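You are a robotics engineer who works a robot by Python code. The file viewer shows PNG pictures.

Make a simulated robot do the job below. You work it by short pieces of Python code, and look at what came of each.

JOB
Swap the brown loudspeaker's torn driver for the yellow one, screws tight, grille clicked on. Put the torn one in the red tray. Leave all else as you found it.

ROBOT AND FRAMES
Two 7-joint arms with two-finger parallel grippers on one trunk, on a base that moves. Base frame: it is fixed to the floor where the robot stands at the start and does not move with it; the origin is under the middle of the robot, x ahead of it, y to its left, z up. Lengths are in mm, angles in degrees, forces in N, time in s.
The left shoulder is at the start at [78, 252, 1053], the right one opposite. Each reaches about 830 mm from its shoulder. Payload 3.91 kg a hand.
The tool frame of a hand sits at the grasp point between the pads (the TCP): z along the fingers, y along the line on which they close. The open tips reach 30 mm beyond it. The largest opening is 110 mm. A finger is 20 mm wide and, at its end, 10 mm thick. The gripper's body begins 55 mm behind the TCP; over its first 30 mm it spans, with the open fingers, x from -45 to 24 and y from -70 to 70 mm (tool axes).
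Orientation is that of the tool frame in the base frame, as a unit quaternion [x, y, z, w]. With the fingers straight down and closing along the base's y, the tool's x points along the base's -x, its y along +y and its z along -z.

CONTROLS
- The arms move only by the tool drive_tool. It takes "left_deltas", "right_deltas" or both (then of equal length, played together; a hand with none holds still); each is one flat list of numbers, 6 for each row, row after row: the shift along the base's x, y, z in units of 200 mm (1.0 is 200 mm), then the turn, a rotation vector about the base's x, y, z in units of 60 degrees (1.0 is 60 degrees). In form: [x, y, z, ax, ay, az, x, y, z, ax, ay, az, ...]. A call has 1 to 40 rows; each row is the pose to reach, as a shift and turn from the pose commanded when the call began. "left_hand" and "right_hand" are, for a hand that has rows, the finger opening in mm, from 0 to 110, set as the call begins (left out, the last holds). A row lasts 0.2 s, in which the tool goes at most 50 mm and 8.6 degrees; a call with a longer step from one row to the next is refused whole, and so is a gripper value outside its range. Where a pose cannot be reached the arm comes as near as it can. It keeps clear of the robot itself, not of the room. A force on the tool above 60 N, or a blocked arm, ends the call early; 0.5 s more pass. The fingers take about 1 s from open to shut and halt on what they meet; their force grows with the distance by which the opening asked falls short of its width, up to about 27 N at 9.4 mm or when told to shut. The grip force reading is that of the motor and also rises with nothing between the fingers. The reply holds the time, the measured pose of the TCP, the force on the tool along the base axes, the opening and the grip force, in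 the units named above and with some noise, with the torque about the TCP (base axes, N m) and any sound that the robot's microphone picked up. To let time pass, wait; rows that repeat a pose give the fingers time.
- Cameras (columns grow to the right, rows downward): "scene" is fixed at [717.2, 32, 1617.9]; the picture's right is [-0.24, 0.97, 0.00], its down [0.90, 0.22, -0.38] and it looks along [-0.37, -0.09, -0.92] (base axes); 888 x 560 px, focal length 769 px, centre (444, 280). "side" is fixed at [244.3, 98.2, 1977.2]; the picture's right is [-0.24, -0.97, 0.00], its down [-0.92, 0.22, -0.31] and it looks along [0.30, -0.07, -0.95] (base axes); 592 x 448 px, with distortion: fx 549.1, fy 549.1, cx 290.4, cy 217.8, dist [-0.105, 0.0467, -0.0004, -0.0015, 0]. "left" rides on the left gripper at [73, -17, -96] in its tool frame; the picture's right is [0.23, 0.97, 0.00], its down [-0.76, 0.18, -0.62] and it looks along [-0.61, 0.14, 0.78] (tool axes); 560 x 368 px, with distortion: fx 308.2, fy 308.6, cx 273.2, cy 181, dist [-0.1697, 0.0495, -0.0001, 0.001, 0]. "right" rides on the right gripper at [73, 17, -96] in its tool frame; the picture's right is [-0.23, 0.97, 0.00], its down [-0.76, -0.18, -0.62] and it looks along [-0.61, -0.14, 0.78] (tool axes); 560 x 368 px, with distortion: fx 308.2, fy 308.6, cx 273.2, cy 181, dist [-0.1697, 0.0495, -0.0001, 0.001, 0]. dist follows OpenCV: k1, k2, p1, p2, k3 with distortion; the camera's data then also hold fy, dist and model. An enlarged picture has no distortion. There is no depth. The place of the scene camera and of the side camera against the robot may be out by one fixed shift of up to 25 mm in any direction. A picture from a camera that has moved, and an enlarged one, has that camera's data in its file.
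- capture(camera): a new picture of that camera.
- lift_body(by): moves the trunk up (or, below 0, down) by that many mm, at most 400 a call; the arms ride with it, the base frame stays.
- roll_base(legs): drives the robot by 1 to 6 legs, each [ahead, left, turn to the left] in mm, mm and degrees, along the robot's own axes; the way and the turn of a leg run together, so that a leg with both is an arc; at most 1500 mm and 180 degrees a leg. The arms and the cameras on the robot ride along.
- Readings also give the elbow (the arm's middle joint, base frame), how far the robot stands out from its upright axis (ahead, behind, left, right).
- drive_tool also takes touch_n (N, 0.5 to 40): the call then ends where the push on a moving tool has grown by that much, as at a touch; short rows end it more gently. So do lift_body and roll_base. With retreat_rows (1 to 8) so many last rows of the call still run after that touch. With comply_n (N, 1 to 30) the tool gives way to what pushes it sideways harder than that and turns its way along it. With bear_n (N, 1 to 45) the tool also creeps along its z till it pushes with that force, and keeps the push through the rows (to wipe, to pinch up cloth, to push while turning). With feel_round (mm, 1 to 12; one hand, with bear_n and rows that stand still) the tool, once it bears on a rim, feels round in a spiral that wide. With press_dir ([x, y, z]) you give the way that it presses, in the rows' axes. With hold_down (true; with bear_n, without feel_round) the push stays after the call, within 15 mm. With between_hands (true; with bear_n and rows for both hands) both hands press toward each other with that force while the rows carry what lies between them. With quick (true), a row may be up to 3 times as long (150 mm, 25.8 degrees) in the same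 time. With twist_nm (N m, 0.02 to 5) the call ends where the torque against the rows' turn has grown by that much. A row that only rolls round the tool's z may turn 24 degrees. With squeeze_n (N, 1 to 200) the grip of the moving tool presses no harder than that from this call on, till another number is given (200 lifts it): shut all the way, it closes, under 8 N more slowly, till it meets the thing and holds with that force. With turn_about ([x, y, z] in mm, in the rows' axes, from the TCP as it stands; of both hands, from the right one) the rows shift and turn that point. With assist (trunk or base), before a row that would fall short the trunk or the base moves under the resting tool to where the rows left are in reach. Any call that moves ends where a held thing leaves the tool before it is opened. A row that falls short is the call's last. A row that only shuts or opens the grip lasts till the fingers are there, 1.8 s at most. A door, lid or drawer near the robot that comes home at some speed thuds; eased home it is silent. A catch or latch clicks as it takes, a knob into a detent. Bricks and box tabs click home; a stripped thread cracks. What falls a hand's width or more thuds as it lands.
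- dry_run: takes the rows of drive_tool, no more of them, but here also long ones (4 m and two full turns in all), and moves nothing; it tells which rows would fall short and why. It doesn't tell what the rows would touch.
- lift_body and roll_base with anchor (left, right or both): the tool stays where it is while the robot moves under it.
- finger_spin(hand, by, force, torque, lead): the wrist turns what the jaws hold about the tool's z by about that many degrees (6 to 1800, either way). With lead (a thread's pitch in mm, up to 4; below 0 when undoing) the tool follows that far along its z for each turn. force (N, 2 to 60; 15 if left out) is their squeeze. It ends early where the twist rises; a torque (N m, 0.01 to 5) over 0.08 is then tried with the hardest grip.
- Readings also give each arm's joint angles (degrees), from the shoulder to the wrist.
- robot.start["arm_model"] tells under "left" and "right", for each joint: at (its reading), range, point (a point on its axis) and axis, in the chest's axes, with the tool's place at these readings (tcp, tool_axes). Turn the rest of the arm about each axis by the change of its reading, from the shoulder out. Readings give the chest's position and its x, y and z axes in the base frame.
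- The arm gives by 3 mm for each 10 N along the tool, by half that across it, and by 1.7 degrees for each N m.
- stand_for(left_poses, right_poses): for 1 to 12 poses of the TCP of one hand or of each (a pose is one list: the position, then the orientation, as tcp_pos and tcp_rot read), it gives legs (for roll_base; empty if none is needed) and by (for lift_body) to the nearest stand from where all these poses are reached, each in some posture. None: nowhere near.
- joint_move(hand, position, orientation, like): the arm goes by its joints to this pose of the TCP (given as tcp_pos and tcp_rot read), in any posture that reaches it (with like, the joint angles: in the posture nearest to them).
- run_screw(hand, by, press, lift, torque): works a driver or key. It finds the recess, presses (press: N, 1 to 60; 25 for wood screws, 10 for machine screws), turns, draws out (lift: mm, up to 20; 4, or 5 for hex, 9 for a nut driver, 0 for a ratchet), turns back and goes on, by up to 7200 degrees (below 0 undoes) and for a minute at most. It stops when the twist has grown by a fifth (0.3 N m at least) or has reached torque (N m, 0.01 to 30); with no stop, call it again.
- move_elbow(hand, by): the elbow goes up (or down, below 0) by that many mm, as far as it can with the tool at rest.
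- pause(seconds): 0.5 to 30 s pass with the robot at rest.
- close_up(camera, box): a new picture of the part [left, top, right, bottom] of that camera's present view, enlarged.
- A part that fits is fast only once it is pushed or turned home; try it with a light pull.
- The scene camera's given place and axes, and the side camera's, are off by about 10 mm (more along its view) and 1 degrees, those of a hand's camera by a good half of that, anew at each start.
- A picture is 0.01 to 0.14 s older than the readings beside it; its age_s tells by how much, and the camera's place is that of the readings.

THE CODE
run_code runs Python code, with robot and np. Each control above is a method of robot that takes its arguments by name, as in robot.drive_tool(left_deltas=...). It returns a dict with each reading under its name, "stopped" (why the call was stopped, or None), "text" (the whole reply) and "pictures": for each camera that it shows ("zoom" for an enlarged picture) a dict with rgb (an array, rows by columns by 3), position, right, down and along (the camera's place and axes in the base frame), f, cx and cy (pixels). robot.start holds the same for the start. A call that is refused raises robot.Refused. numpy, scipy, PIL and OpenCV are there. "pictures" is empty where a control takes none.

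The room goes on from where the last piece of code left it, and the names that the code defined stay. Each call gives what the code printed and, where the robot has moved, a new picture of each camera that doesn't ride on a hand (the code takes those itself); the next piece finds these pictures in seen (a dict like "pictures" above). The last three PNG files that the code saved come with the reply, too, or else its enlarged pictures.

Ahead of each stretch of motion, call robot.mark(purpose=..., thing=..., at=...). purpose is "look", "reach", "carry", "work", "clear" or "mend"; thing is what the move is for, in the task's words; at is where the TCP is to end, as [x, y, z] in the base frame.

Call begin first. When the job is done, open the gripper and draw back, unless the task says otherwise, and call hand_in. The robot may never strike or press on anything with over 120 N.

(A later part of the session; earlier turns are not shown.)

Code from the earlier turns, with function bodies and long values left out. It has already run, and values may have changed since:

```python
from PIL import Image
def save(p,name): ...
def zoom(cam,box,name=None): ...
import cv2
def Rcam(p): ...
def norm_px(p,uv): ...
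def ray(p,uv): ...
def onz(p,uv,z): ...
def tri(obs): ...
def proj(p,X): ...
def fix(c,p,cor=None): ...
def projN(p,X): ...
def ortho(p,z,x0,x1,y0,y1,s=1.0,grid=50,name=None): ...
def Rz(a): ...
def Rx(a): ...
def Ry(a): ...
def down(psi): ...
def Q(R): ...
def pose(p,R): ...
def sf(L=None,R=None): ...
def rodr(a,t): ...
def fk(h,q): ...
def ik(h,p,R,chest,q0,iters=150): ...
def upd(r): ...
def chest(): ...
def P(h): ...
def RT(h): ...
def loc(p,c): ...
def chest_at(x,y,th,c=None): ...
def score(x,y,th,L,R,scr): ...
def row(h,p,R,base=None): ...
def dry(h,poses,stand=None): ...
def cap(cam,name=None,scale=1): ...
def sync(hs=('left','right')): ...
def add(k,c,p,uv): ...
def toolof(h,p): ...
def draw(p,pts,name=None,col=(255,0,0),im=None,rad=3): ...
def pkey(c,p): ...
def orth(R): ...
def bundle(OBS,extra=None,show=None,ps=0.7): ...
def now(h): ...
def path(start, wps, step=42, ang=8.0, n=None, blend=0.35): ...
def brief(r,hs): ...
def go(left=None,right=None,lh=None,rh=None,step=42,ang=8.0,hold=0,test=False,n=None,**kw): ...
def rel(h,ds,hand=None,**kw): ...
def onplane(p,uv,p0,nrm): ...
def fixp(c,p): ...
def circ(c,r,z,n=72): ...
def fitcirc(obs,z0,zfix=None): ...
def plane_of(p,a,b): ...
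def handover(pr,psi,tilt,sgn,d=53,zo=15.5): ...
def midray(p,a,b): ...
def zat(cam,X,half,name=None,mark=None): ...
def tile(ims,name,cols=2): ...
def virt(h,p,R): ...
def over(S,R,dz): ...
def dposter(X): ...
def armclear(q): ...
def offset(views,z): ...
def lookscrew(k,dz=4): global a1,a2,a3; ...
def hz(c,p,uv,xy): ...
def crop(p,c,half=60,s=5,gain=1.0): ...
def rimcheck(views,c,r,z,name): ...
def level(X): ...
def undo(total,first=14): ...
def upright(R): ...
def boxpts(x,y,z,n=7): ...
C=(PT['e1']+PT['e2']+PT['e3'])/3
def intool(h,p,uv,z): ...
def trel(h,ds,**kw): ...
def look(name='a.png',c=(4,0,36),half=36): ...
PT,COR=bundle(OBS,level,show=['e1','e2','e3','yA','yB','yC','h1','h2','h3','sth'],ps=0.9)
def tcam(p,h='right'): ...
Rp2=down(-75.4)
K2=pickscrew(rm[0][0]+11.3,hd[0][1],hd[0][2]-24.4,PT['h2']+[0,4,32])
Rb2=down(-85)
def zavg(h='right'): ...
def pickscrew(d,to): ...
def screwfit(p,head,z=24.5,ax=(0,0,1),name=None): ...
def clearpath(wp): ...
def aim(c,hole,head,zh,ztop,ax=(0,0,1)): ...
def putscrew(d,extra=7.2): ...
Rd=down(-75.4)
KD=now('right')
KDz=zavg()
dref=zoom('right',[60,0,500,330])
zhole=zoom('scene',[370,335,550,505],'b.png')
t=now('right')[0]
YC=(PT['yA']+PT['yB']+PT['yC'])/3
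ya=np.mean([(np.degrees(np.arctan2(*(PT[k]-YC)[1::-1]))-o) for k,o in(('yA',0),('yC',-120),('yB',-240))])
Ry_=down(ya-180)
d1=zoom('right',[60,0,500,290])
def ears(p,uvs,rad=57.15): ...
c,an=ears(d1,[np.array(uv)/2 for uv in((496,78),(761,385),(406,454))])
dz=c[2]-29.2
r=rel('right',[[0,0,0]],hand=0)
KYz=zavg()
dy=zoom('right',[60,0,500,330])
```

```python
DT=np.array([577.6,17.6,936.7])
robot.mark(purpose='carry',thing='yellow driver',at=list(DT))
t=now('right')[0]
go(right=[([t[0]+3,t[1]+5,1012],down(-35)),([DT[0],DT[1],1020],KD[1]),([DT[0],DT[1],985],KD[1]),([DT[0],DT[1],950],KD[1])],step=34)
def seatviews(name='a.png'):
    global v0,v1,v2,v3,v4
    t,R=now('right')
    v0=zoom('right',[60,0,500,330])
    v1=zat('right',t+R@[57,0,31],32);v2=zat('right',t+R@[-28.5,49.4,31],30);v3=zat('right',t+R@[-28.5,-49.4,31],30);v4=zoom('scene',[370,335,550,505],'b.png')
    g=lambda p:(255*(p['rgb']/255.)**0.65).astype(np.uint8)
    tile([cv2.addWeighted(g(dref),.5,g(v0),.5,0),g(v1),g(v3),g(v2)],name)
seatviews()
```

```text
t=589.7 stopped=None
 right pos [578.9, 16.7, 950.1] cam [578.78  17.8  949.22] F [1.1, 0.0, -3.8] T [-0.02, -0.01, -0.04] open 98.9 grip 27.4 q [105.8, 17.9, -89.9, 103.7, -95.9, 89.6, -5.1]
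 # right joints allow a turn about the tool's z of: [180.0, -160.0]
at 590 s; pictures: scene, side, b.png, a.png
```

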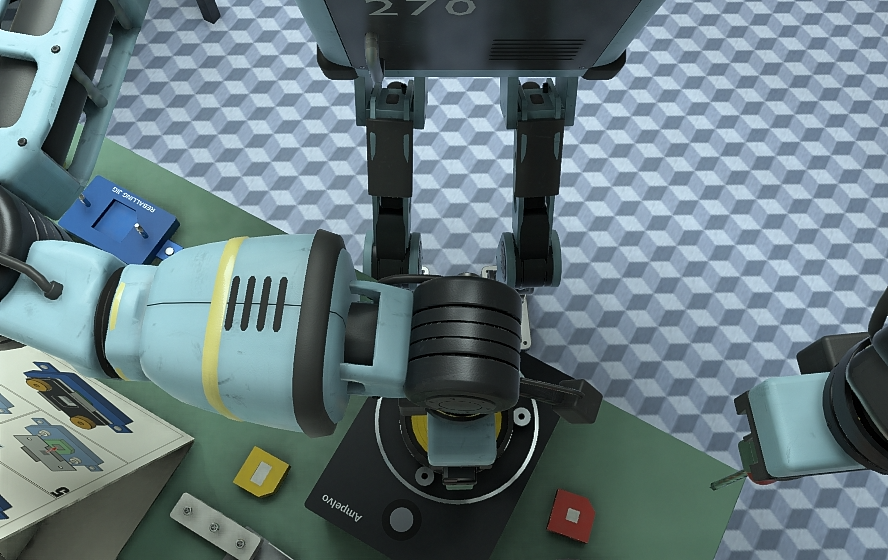

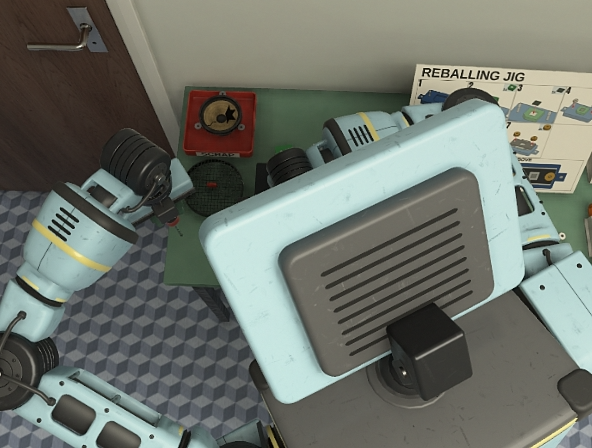

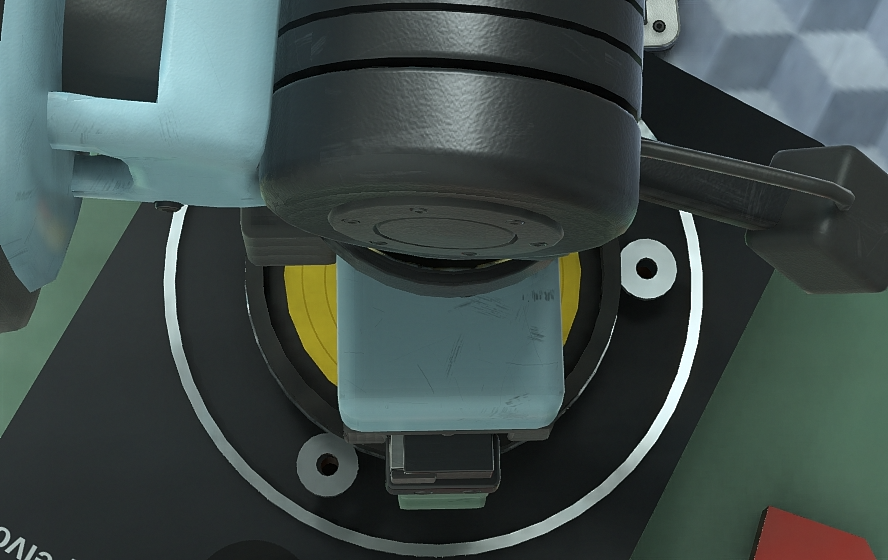

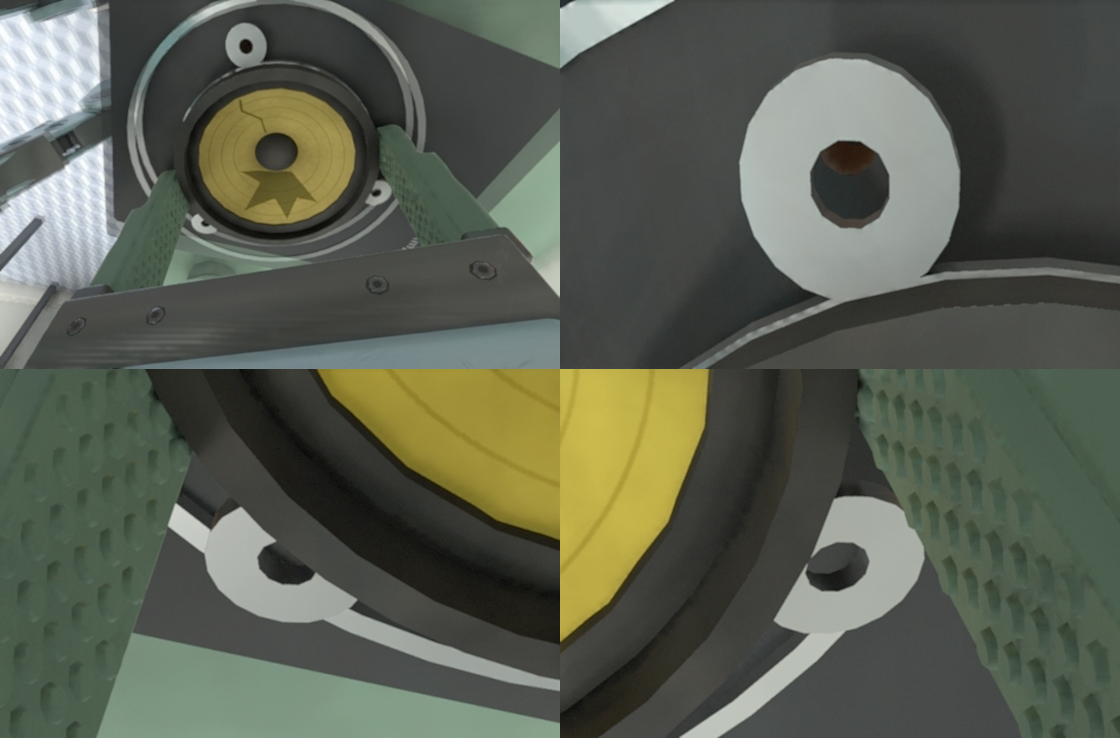

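```python
fh=fix('scene',zhole)
HOLE=[onz(fh,uv,904.5) for uv in((329.5,466.5),(642.5,275),(326.5,103.5))];print(HOLE)
def seatcorr(uvs,z):
    E=[onz(fh,uv,z) for uv in uvs];A=[];b=[]
    for e,h in zip(E,HOLE):
        r=e-C;A+=[[1,0,-r[1]],[0,1,r[0]]];b+=list((h-e)[:2]);print((h-e)[:2])
    x=np.linalg.lstsq(np.array(A),np.array(b),rcond=None)[0];x[2]=np.degrees(x[2]);print('dx dy dyaw',x);return x
x=seatcorr([(327.5,464),(647.5,268.5)],907.3+zavg()-KDz)
r=rel('right',[[x[0],x[1],-z,0,0,x[2]] for z in(3,6,8.5,10,11)],touch_n=3)
seatviews();print(zavg())
```

```text
[array([632.65,   1.84, 904.5 ]), array([563.47,  71.68, 904.5 ]), array([537.53, -23.15, 904.5 ])]
[-1.34 -0.13]
[-1.42 -0.12]
dx dy dyaw [-1.37 -0.13  0.02]
t=590.9 stopped=None
 right pos [578.3, 15.7, 939.5] cam [577.31  16.51 938.6 ] F [0.6, 0.5, -3.9] T [-0.01, 0.03, 0.02] open 98.9 grip 27.0 q [104.8, 18.0, -90.7, 103.6, -97.1, 88.7, -5.1]
 # right joints allow a turn about the tool's z of: [180.0, -160.0]
939.0486213479535
at 591 s; pictures: scene, side, b.png, a.png
```

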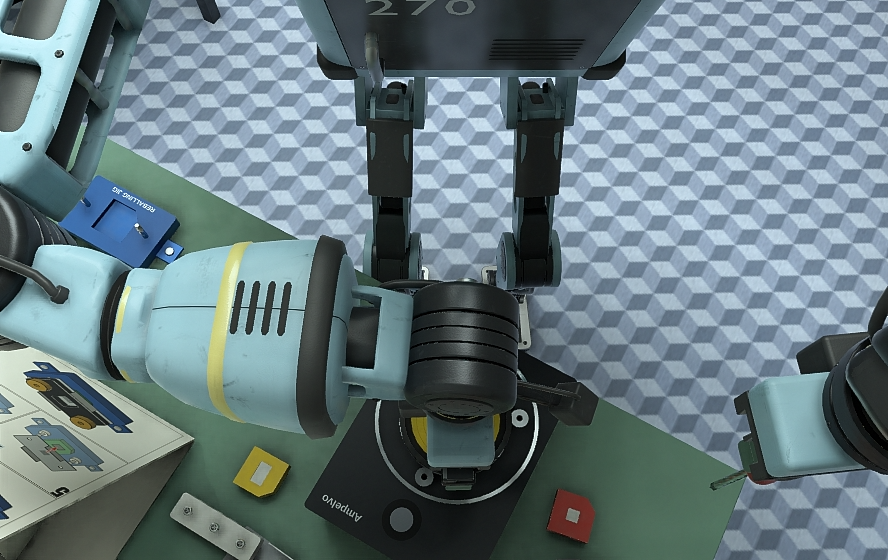

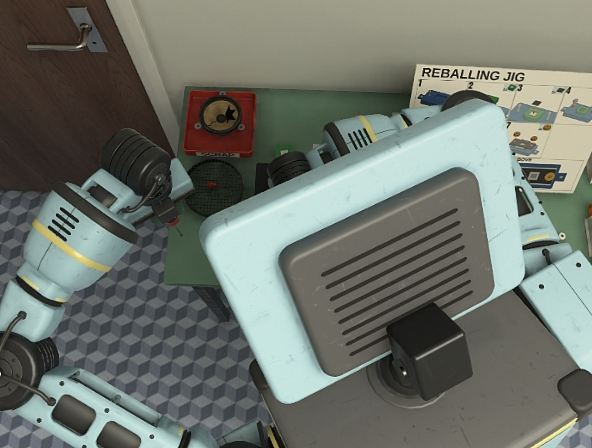

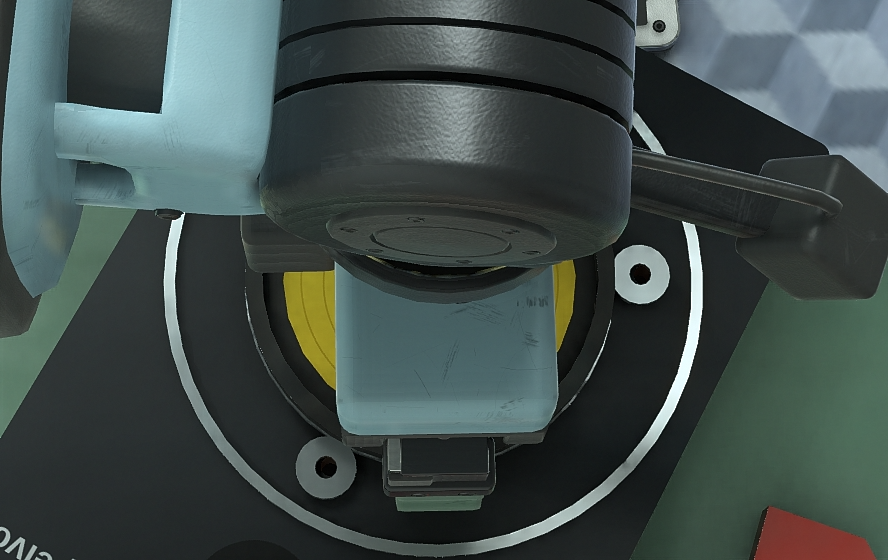

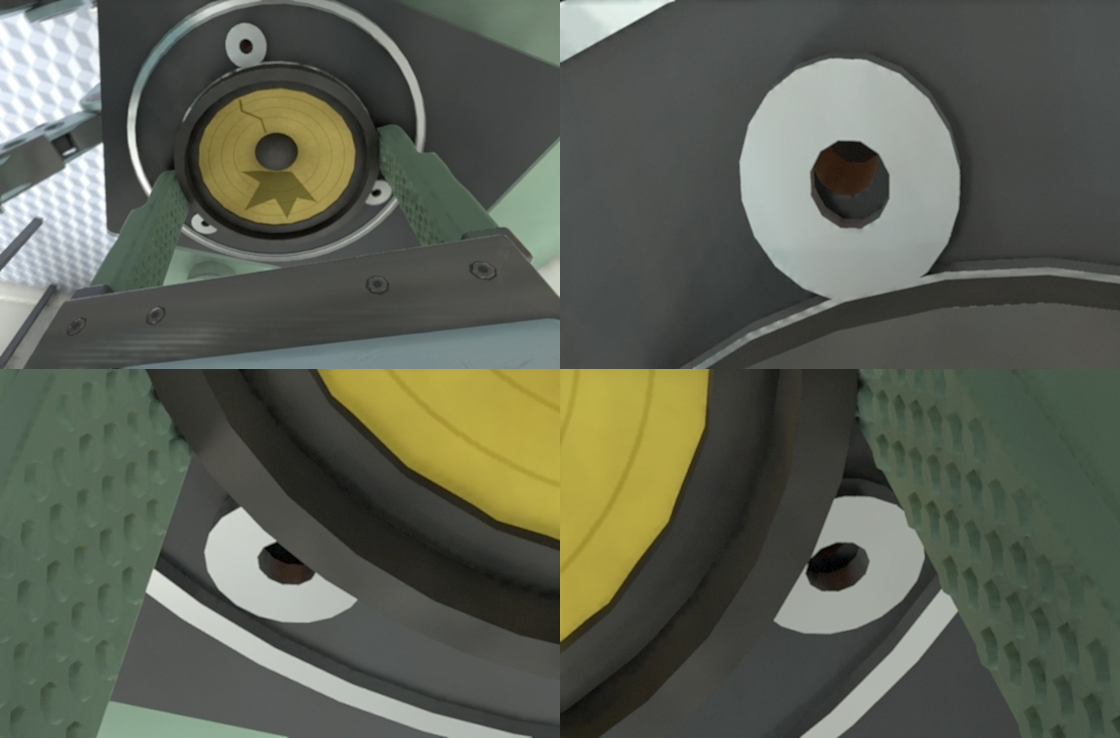

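```python
def earc(p,uv,r=31):
    g=cv2.cvtColor(np.ascontiguousarray(p['rgb']),cv2.COLOR_RGB2GRAY).astype(np.float32);c=np.array(uv,float)
    for it in range(3):
        pts=[]
        for a in np.linspace(0,2*np.pi,60,endpoint=False):
            rr=np.arange(r*0.17,r*0.62,0.1);d=np.array([np.cos(a),np.sin(a)]);xy=(c+rr[:,None]*d).astype(np.float32)
            v=cv2.remap(g,xy[:,0][None],xy[:,1][None],cv2.INTER_LINEAR)[0];th=v[-5:].mean()*0.7+v[:5].mean()*0.3
            i=len(v)-np.argmax(v[::-1]<th)-1;pts.append(xy[i])
        c=np.array(cv2.fitEllipse(np.array(pts,np.float32))[0])
    return c+0.0
u1,u2=earc(v4,(325.7,467)),earc(v4,(640.5,274));print(u1,u2)
tile([crop(zhole,uv,20,10,1.8) for uv in((329.5,466.5),(642.5,275),(326.5,103.5))],'c.png',3)
x=seatcorr([u1,u2],907.3+zavg()-KDz)
r=rel('right',[[x[0],x[1],-z,0,0,x[2]] for z in(0.3,0.8,1.4)],touch_n=3)
seatviews();print(zavg())
u1,u2=earc(v4,(329,465)),earc(v4,(644,273));print(u1,u2);x=seatcorr([u1,u2],907.3+zavg()-KDz)
```

```text
[325.45 466.9 ] [639.82 273.71]
[-0.95  0.75]
[-0.95  1.04]
dx dy dyaw [-0.99  0.94 -0.12]
t=592.4 stopped=stopped in row 3 (right hand): the force on the tool changed by as much as was asked; the commanded pose now lies on the row's line, as far along as the tool got
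 right pos [576.6, 16.8, 937.0] cam [576.92  17.82 937.26] F [-0.4, -0.2, -2.6] T [0.01, -0.02, 0.01] open 98.9 grip 26.8 q [104.7, 17.7, -90.8, 103.6, -97.3, 88.7, -4.9]
 # right joints allow a turn about the tool's z of: [180.0, -160.0]
 # stopped in row 3 (right hand): the force on the tool changed by as much as was asked; the commanded pose now lies on the row's line, as far along as the tool got
937.1282733730643
[332.6  463.24] [646.17 270.18]
[ 0.63 -0.74]
[ 0.81 -0.53]
dx dy dyaw [ 0.66 -0.58 -0.16]
at 592 s; pictures: scene, side, c.png, b.png, a.png
```

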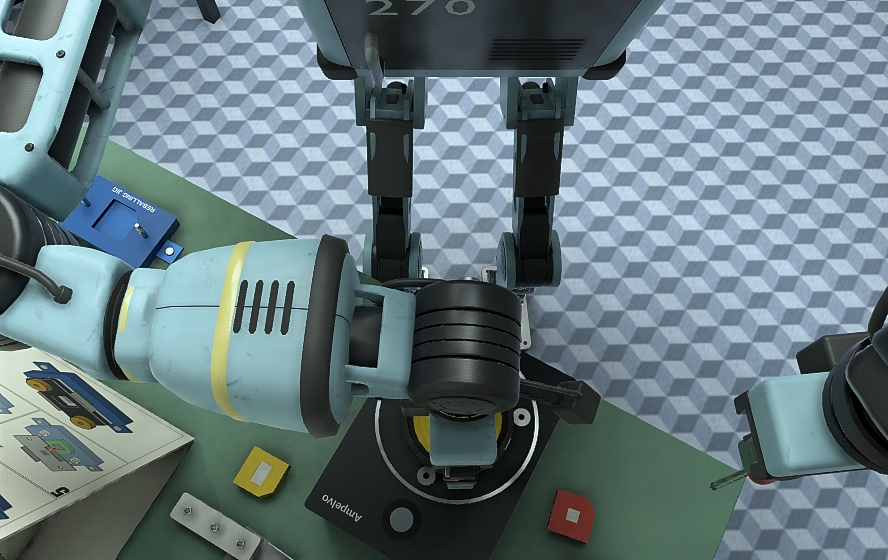

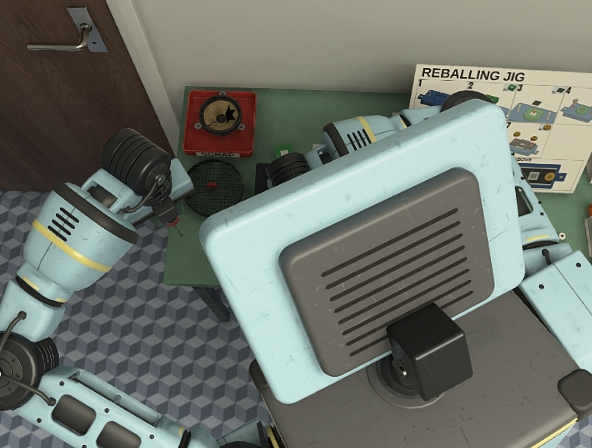

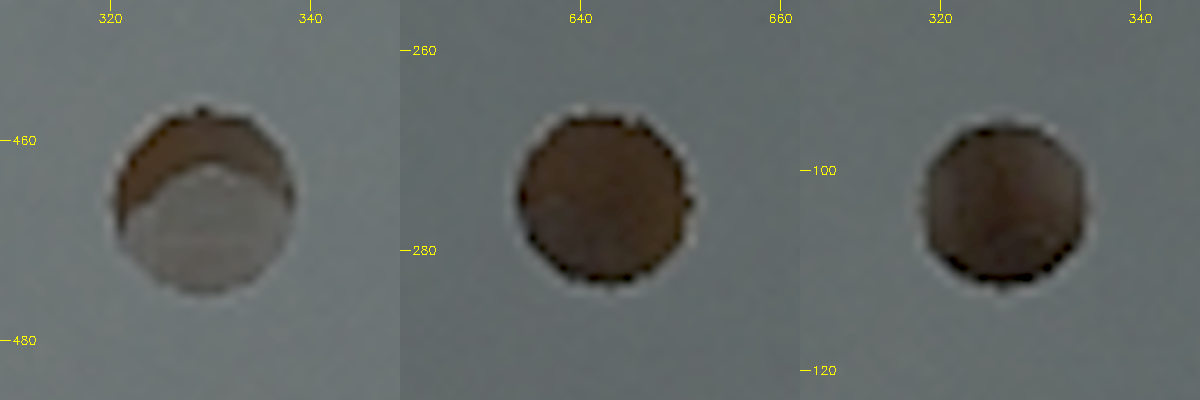

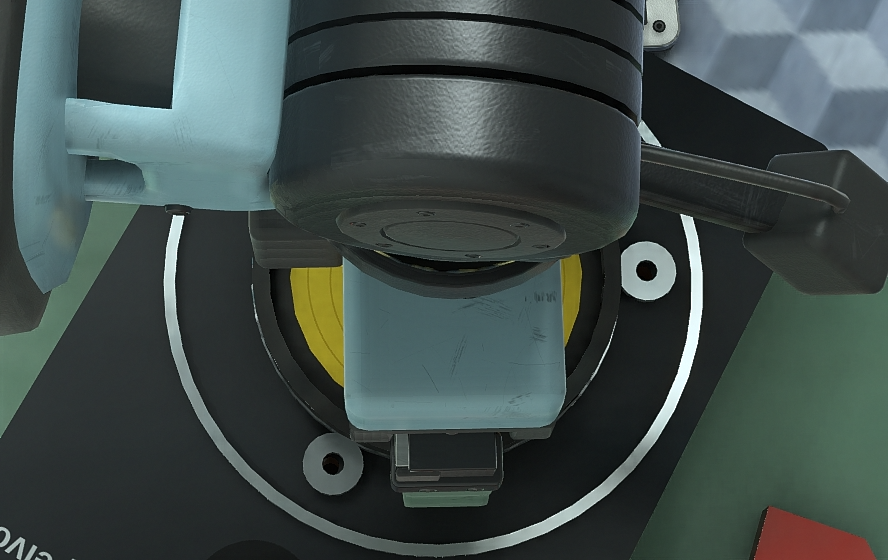

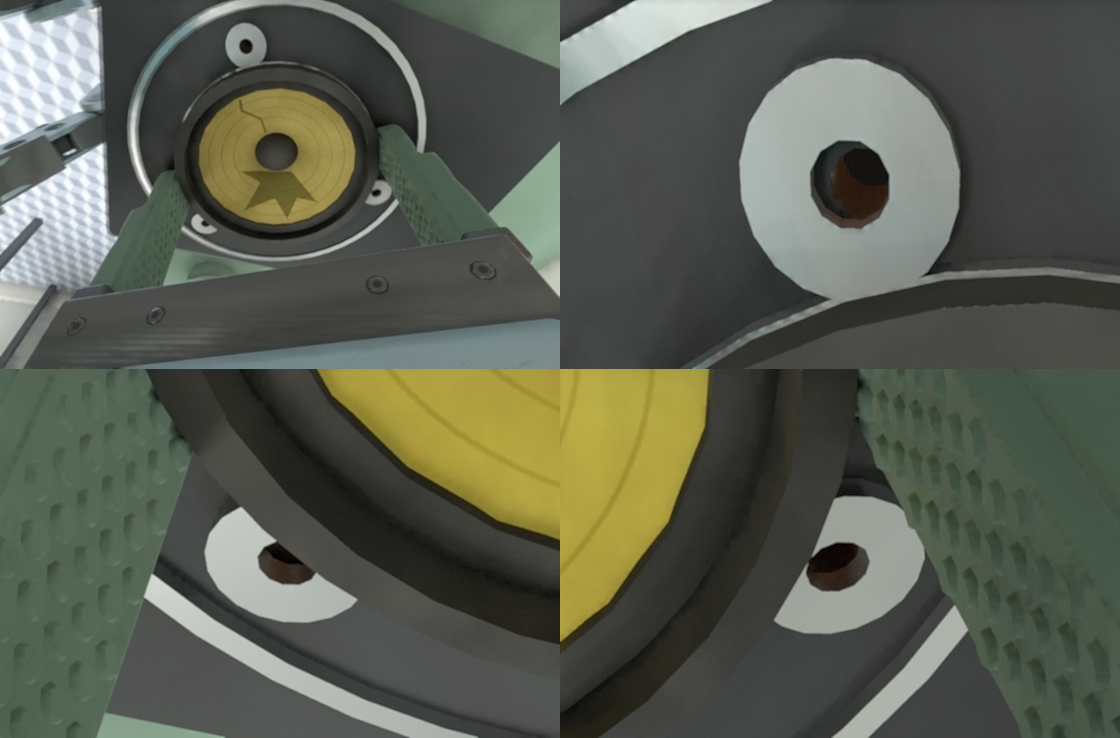

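```python
def meas():
    v=zoom('scene',[370,335,550,505]);return seatcorr([earc(v,(329.5,465)),earc(v,(644,273))],907.4)
for i in range(4):
    x=meas()
    if np.linalg.norm(x[:2])+abs(x[2])*0.99<0.33: break
    r=rel('right',[[.8*x[0],.8*x[1],0,0,0,.8*x[2]]])
else: x=meas()
seatviews()
```

```text
[ 0.66 -0.73]
[ 0.88 -0.54]
dx dy dyaw [ 0.71 -0.58 -0.17]
t=593.1 stopped=None
 right pos [576.6, 16.3, 937.5] cam [576.61  18.15 937.09] F [-0.8, -0.6, -2.7] T [0.03, -0.02, 0.03] open 98.9 grip 27.1 q [104.7, 17.9, -90.8, 103.7, -97.3, 88.7, -5.0]
 # right joints allow a turn about the tool's z of: [180.0, -160.0]
[0.16 0.11]
[0.4  0.32]
dx dy dyaw [ 0.22  0.28 -0.18]
t=593.6 stopped=None
 right pos [576.8, 16.4, 937.5] cam [577.13  17.03 938.72] F [-0.2, 0.6, -3.0] T [0.02, -0.07, 0.04] open 98.9 grip 27.2 q [104.7, 17.9, -90.8, 103.6, -97.3, 88.7, -4.5]
 # right joints allow a turn about the tool's z of: [180.0, -160.0]
[0.05 0.45]
[-0.22  0.14]
dx dy dyaw [-0.01  0.21  0.24]
t=594.2 stopped=None
 right pos [578.3, 16.7, 938.8] cam [577.34  17.91 937.74] F [0.2, 0.0, -3.3] T [0.01, -0.05, 0.02] open 98.9 grip 26.7 q [104.7, 17.8, -90.8, 103.5, -97.3, 88.6, -4.9]
 # right joints allow a turn about the tool's z of: [180.0, -160.0]
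[-0.16 -0.6 ]
[-0.09 -0.55]
dx dy dyaw [-0.14 -0.56 -0.05]
t=594.4 stopped=None
 right pos [578.4, 16.6, 938.8] cam [577.3   17.92 937.74] F [-0.6, -0.3, -3.7] T [-0.01, -0.05, 0.05] open 98.9 grip 27.5 q [104.7, 17.8, -90.8, 103.5, -97.3, 88.6, -5.0]
 # right joints allow a turn about the tool's z of: [180.0, -160.0]
[-0.25 -0.55]
[-0.02 -0.35]
dx dy dyaw [-0.2  -0.38 -0.18]
at 594 s; pictures: scene, side, b.png, a.png
```

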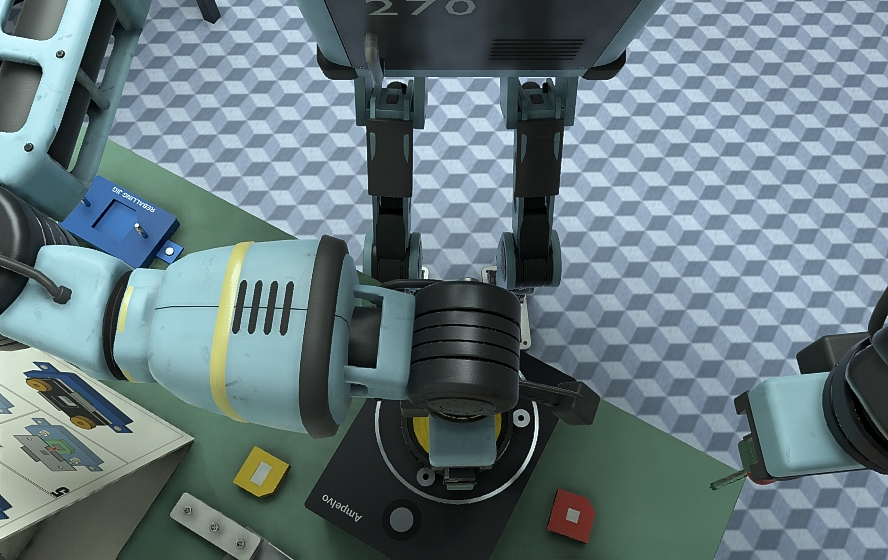

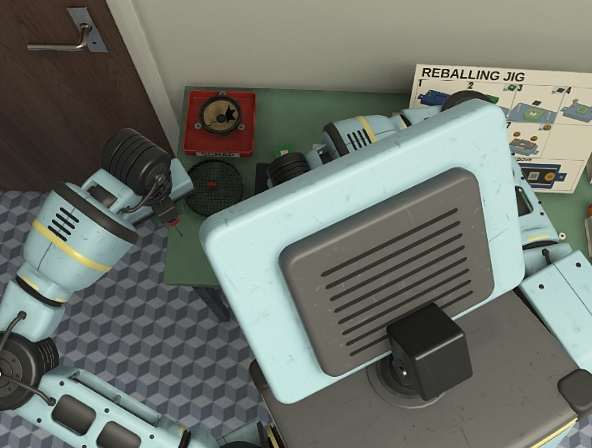

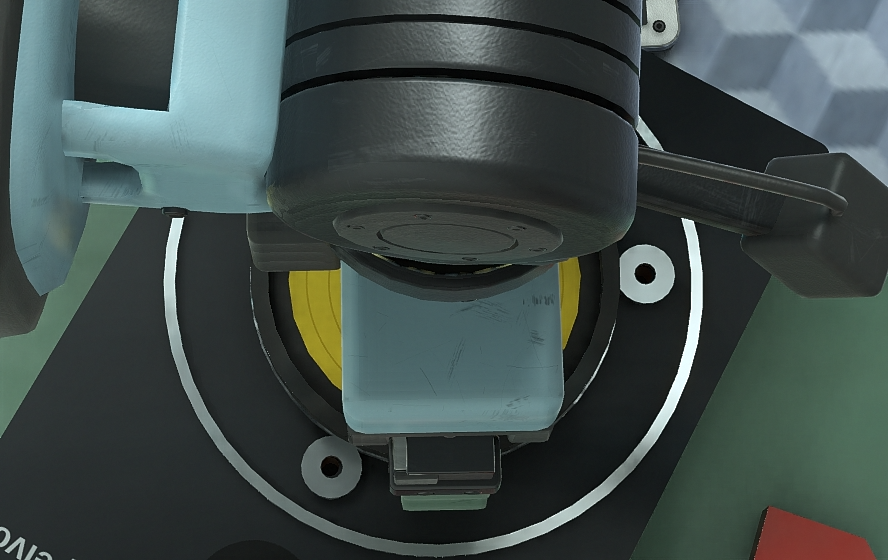

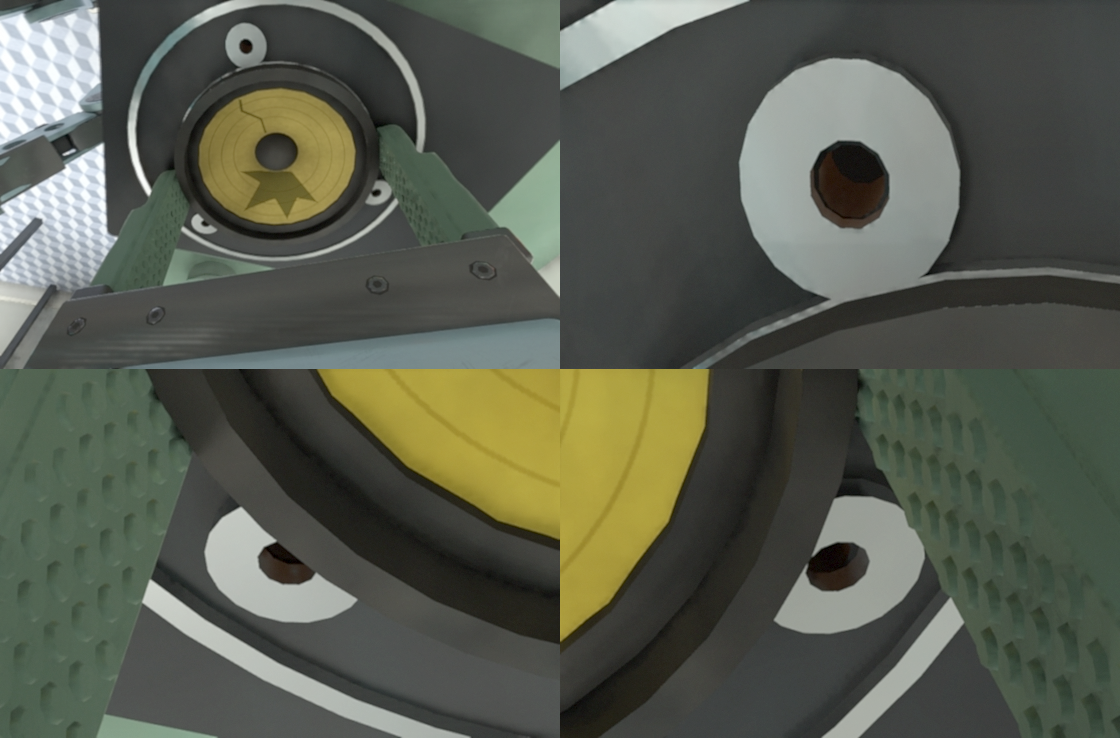

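```python
r=rel('right',[[-.15,-.35,-0.1,0,0,-0.1],[-.15,-.35,-0.9,0,0,-0.1]])
x=meas();seatviews()
```

```text
t=595.0 stopped=None
 right pos [578.3, 16.6, 938.7] cam [577.21  17.8  937.57] F [1.2, 0.9, -0.5] T [0.11, -0.14, -0.01] open 98.9 grip 27.0 q [104.7, 17.8, -90.8, 103.7, -97.5, 88.6, -4.8]
 # right joints allow a turn about the tool's z of: [180.0, -160.0]
[-0.25 -0.45]
[-0.1  -0.31]
dx dy dyaw [-0.22 -0.34 -0.12]
at 595 s; pictures: scene, side, b.png, a.png
```

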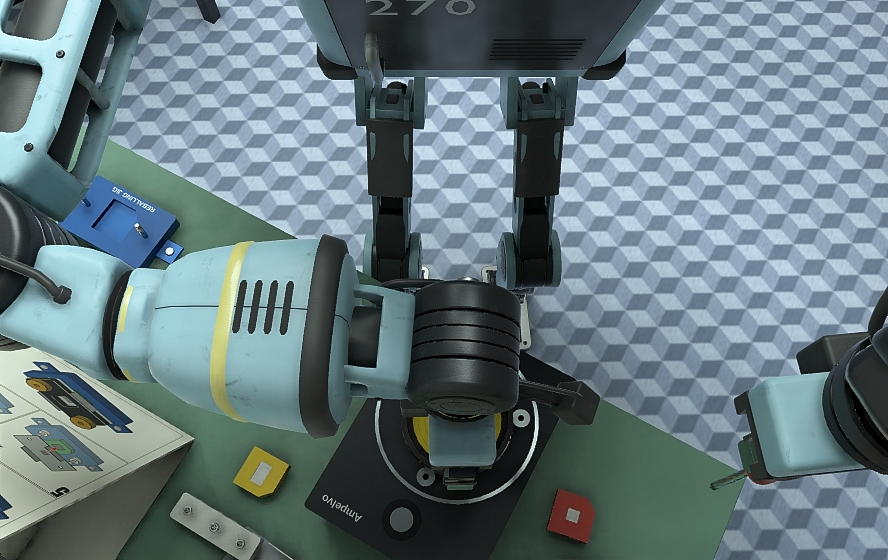

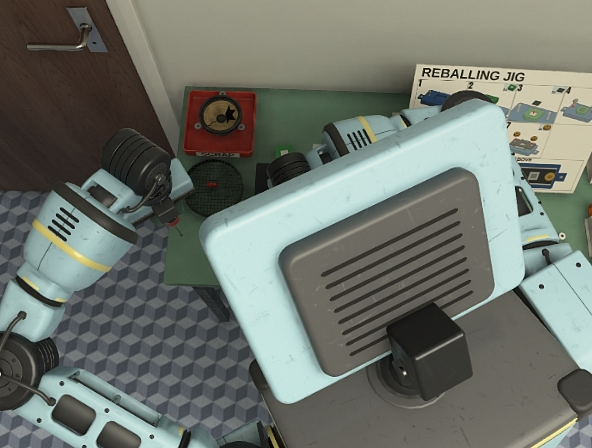

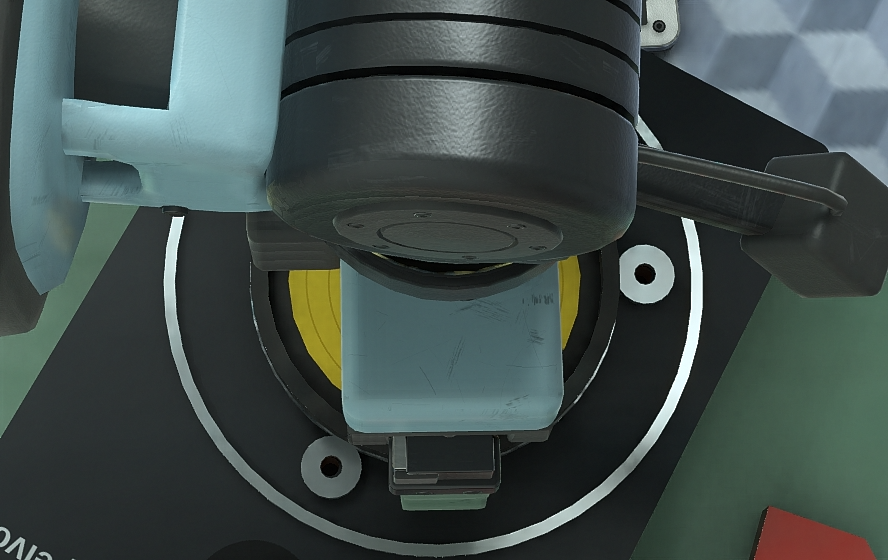

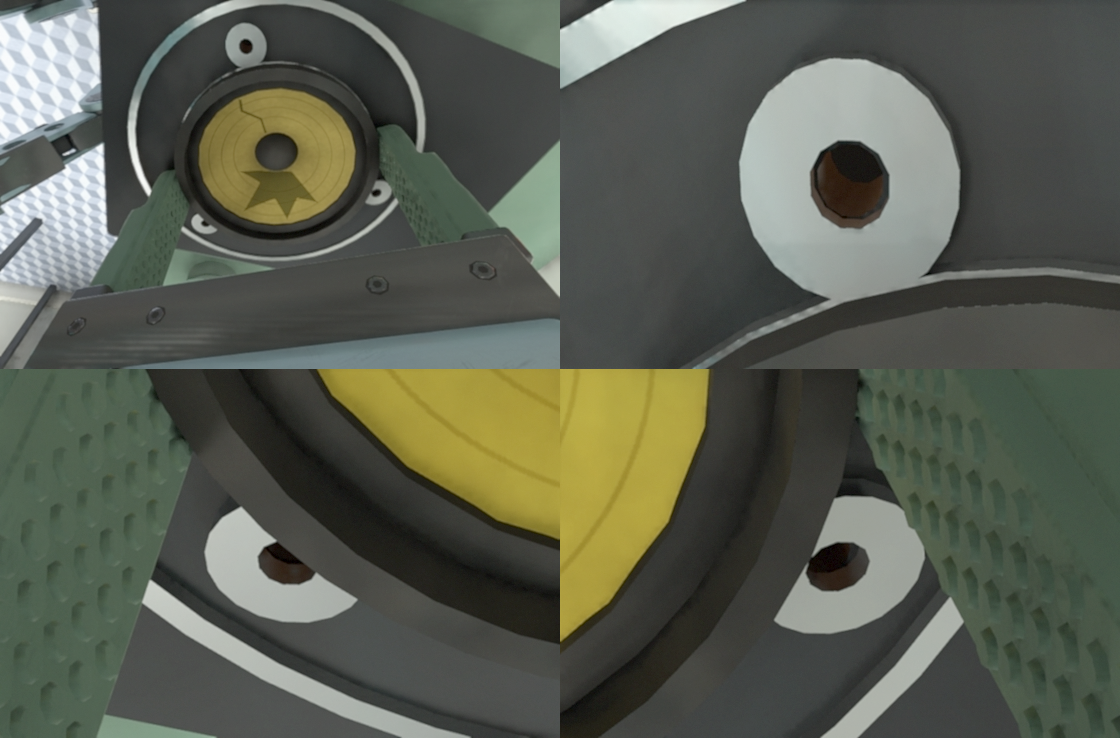

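```python
t=now('right')[0]
robot.mark(purpose='clear',thing='yellow driver',at=list(t+[0,0,25]))
rel('right',[[0,0,0],[0,0,0],[0,0,0],[0,0,8],[0,0,25]],hand=110)
x=meas()
assert np.linalg.norm(x[:2])<0.8
HB=822.7   # top of a parked screw's head
t=np.array([*PT['h2'][:2],HB+15])-Rb2@np.array([-3.7,0,24.5])
robot.mark(purpose='reach',thing='screw',at=list(t-[0,0,15]))
wp=[([t[0]-12,t[1]+12,968],Rb2),(t+[0,0,25],Rb2),(t,Rb2)]
assert clearpath(wp)[0]>8
go(right=wp,rh=18,step=40)
c1=look('a.png',(-4,0,38));zy=zoom('scene',[370,335,550,505],'b.png')
x=seatcorr([earc(zy,(329.5,465)),earc(zy,(644,273)),earc(zy,(327,102))],907.4)
```

```text
t=596.6 stopped=None
 right pos [576.3, 16.6, 962.0] cam [575.23  18.64 961.23] F [0.1, -0.3, -0.6] T [-0.01, 0.01, 0.01] open 109.9 grip 0.1 q [106.6, 17.9, -88.8, 104.1, -94.7, 90.6, -4.2]
 # right joints allow a turn about the tool's z of: [180.0, -160.0]
[ 0.21 -0.34]
[ 0.22 -0.31]
dx dy dyaw [ 0.21 -0.32 -0.01]
poster clearance (hand, forearm axis) [32 96]
t=599.0 stopped=None
 right pos [718.1, -185.6, 862.5] cam [ 716.74 -184.47  863.65] F [-0.4, 0.1, 0.4] T [0.02, -0.01, -0.01] open 18.4 grip 0.1 q [97.4, 44.8, -91.2, 94.3, -101.3, 79.5, -30.7]
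 # right joints allow a turn about the tool's z of: [200.0, -140.0]
[ 0.22 -0.34]
[ 0.22 -0.32]
[ 0.14 -0.25]
dx dy dyaw [ 0.19 -0.3  -0.04]
at 599 s; pictures: scene, side, a.png, b.png
```

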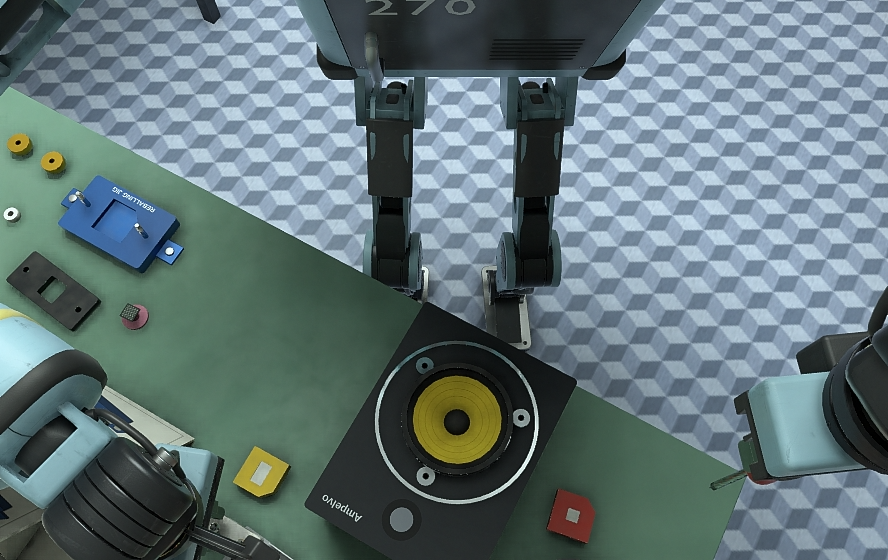

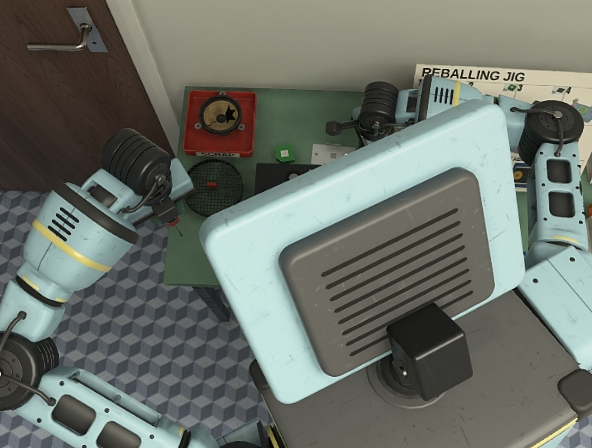

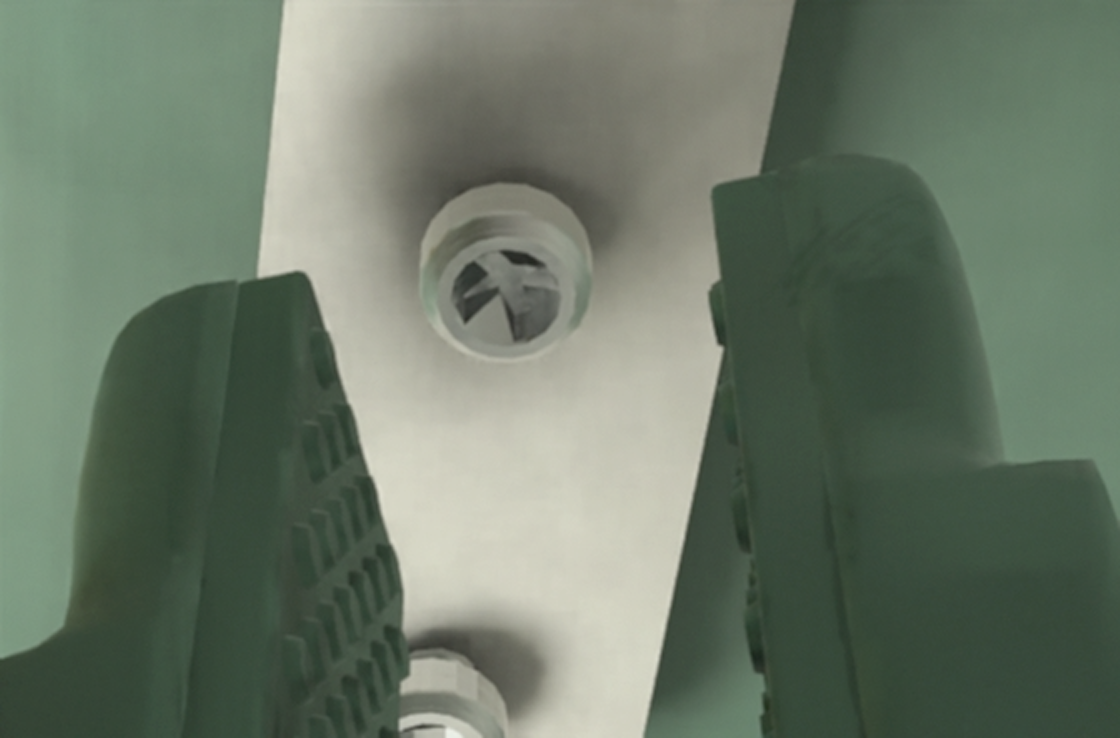

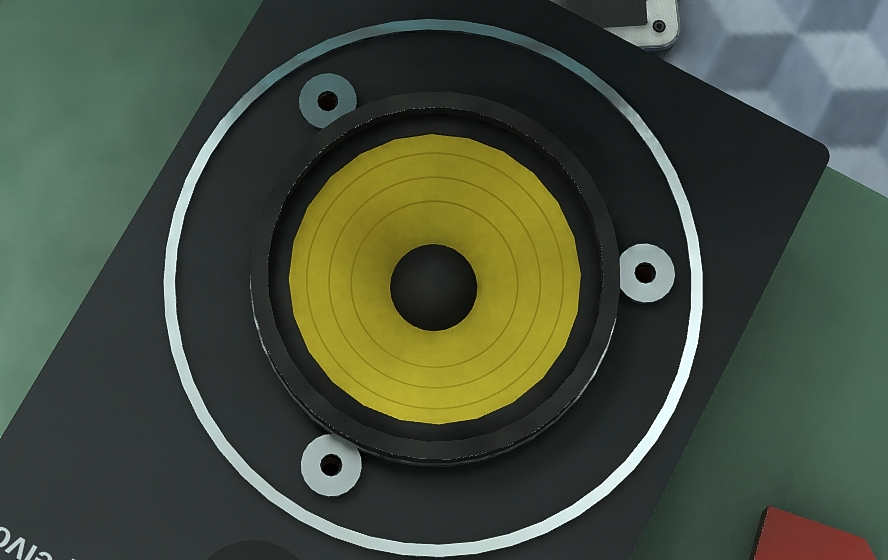

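```python
def aimpick(c,head,target):
    t,R=now('right');hd=intool('right',c,head,HB-(zavg()-t[2]));d=R@(hd[0]-np.array(target));print(hd,d);return d
d=aimpick(c1,(507,297),[-3.9,0,24.5])
pickscrew(d,K2[0])
c1=look('a.png',(-4,0,36))
```

```text
(array([ 0.02, -2.02, 40.37]), array([ 714.76, -184.77,  823.27])) [ -2.35   3.66 -15.89]
t=600.2 stopped=None
 right pos [715.1, -182.0, 847.6] cam [ 714.   -181.59  847.79] F [-0.6, 0.2, -0.1] T [0.01, 0.0, 0.0] open 18.4 grip 0.1 q [95.9, 43.9, -91.7, 93.5, -102.6, 78.1, -30.3]
 # right joints allow a turn about the tool's z of: [200.0, -140.0]
t=600.9 stopped=None
 right pos [715.2, -182.0, 847.4] cam [ 713.99 -181.73  847.63] F [0.5, 0.2, -0.5] T [0.04, 0.01, -0.02] open 8.2 grip 17.9 q [95.9, 43.9, -91.7, 93.5, -102.6, 78.1, -30.3]
 # left_mean force: [0.0, -0.2, -0.72]
 # right_mean force: [0.11, -0.26, 0.0]
 # right joints allow a turn about the tool's z of: [200.0, -140.0]
t=602.3 stopped=None
 right pos [715.0, -180.6, 868.2] cam [ 715.4  -180.47  866.59] F [0.2, 0.2, -0.1] T [-0.01, 0.0, 0.03] open 8.1 grip 17.8 q [97.5, 44.5, -90.7, 95.1, -101.4, 80.2, -29.7]
 # right joints allow a turn about the tool's z of: [200.0, -140.0]
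at 602 s; pictures: scene, side, a.png
```

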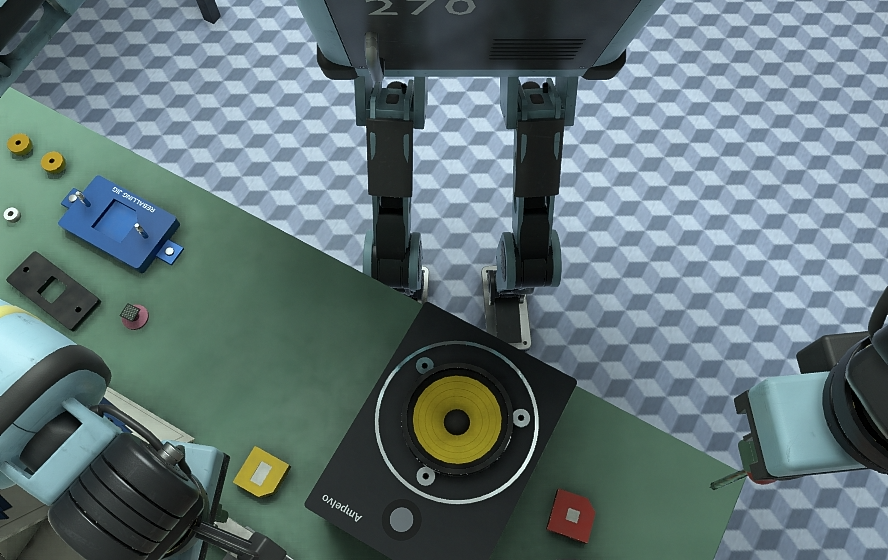

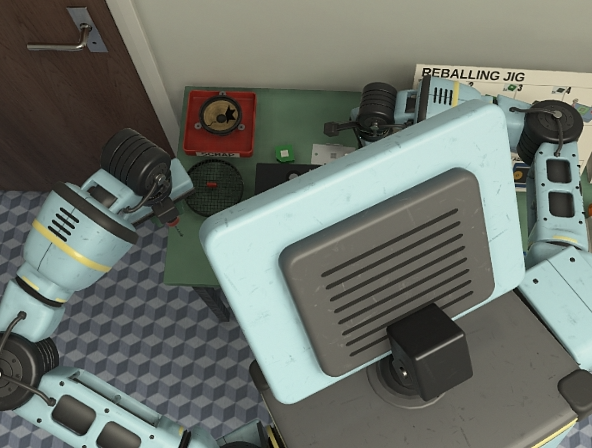

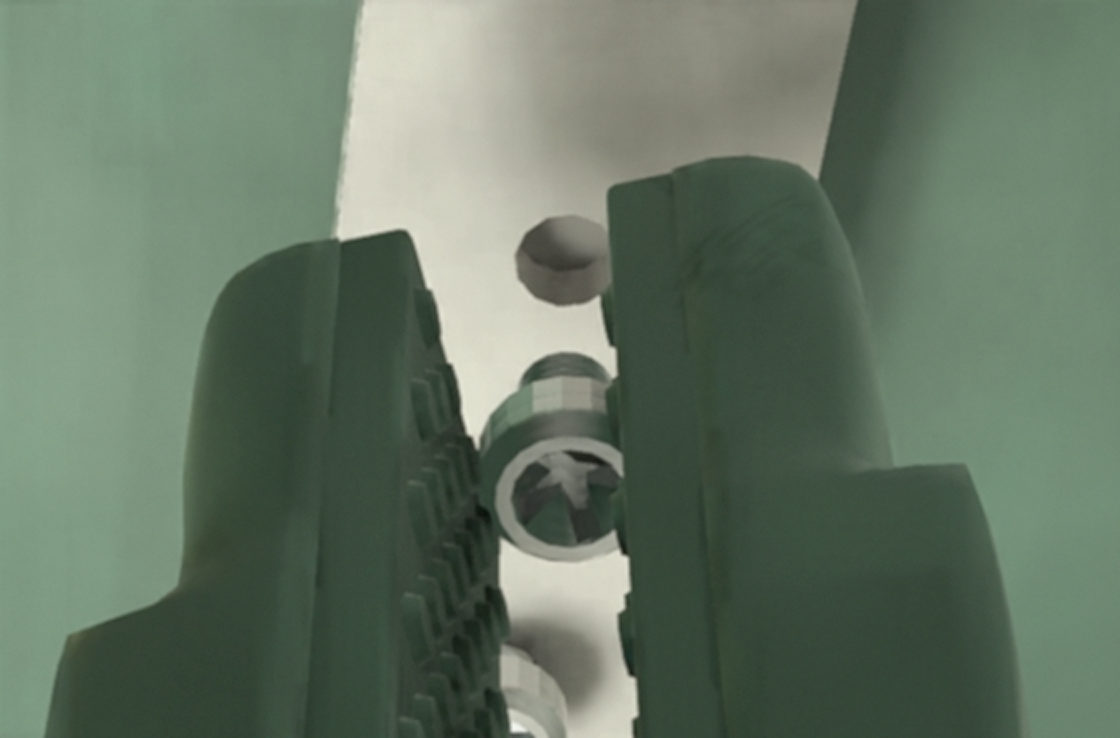

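```python
top,_=screwfit(c1,(570,499));SC=top+[0,0,10.8];print(top)
t=np.array([*HOLE[1][:2],907.3+6.5])-Rp2@SC
p0=now('right')[0]
go(right=[([p0[0]-8,p0[1]+8,992],Rb2),(t+[0,0,34],Rp2),(t,Rp2)],step=38)
c1=look('a.png',(-4,0,36))
```

```text
[-4.02  0.19 24.5 ]
t=605.3 stopped=None
 right pos [561.4, 74.9, 950.1] cam [561.64  75.33 948.54] F [-1.0, -0.5, 0.9] T [0.01, -0.01, 0.0] open 8.1 grip 18.0 q [105.7, 7.7, -90.0, 95.4, -96.3, 89.8, -3.2]
 # right joints allow a turn about the tool's z of: [180.0, -170.0]
at 605 s; pictures: scene, side, a.png
```

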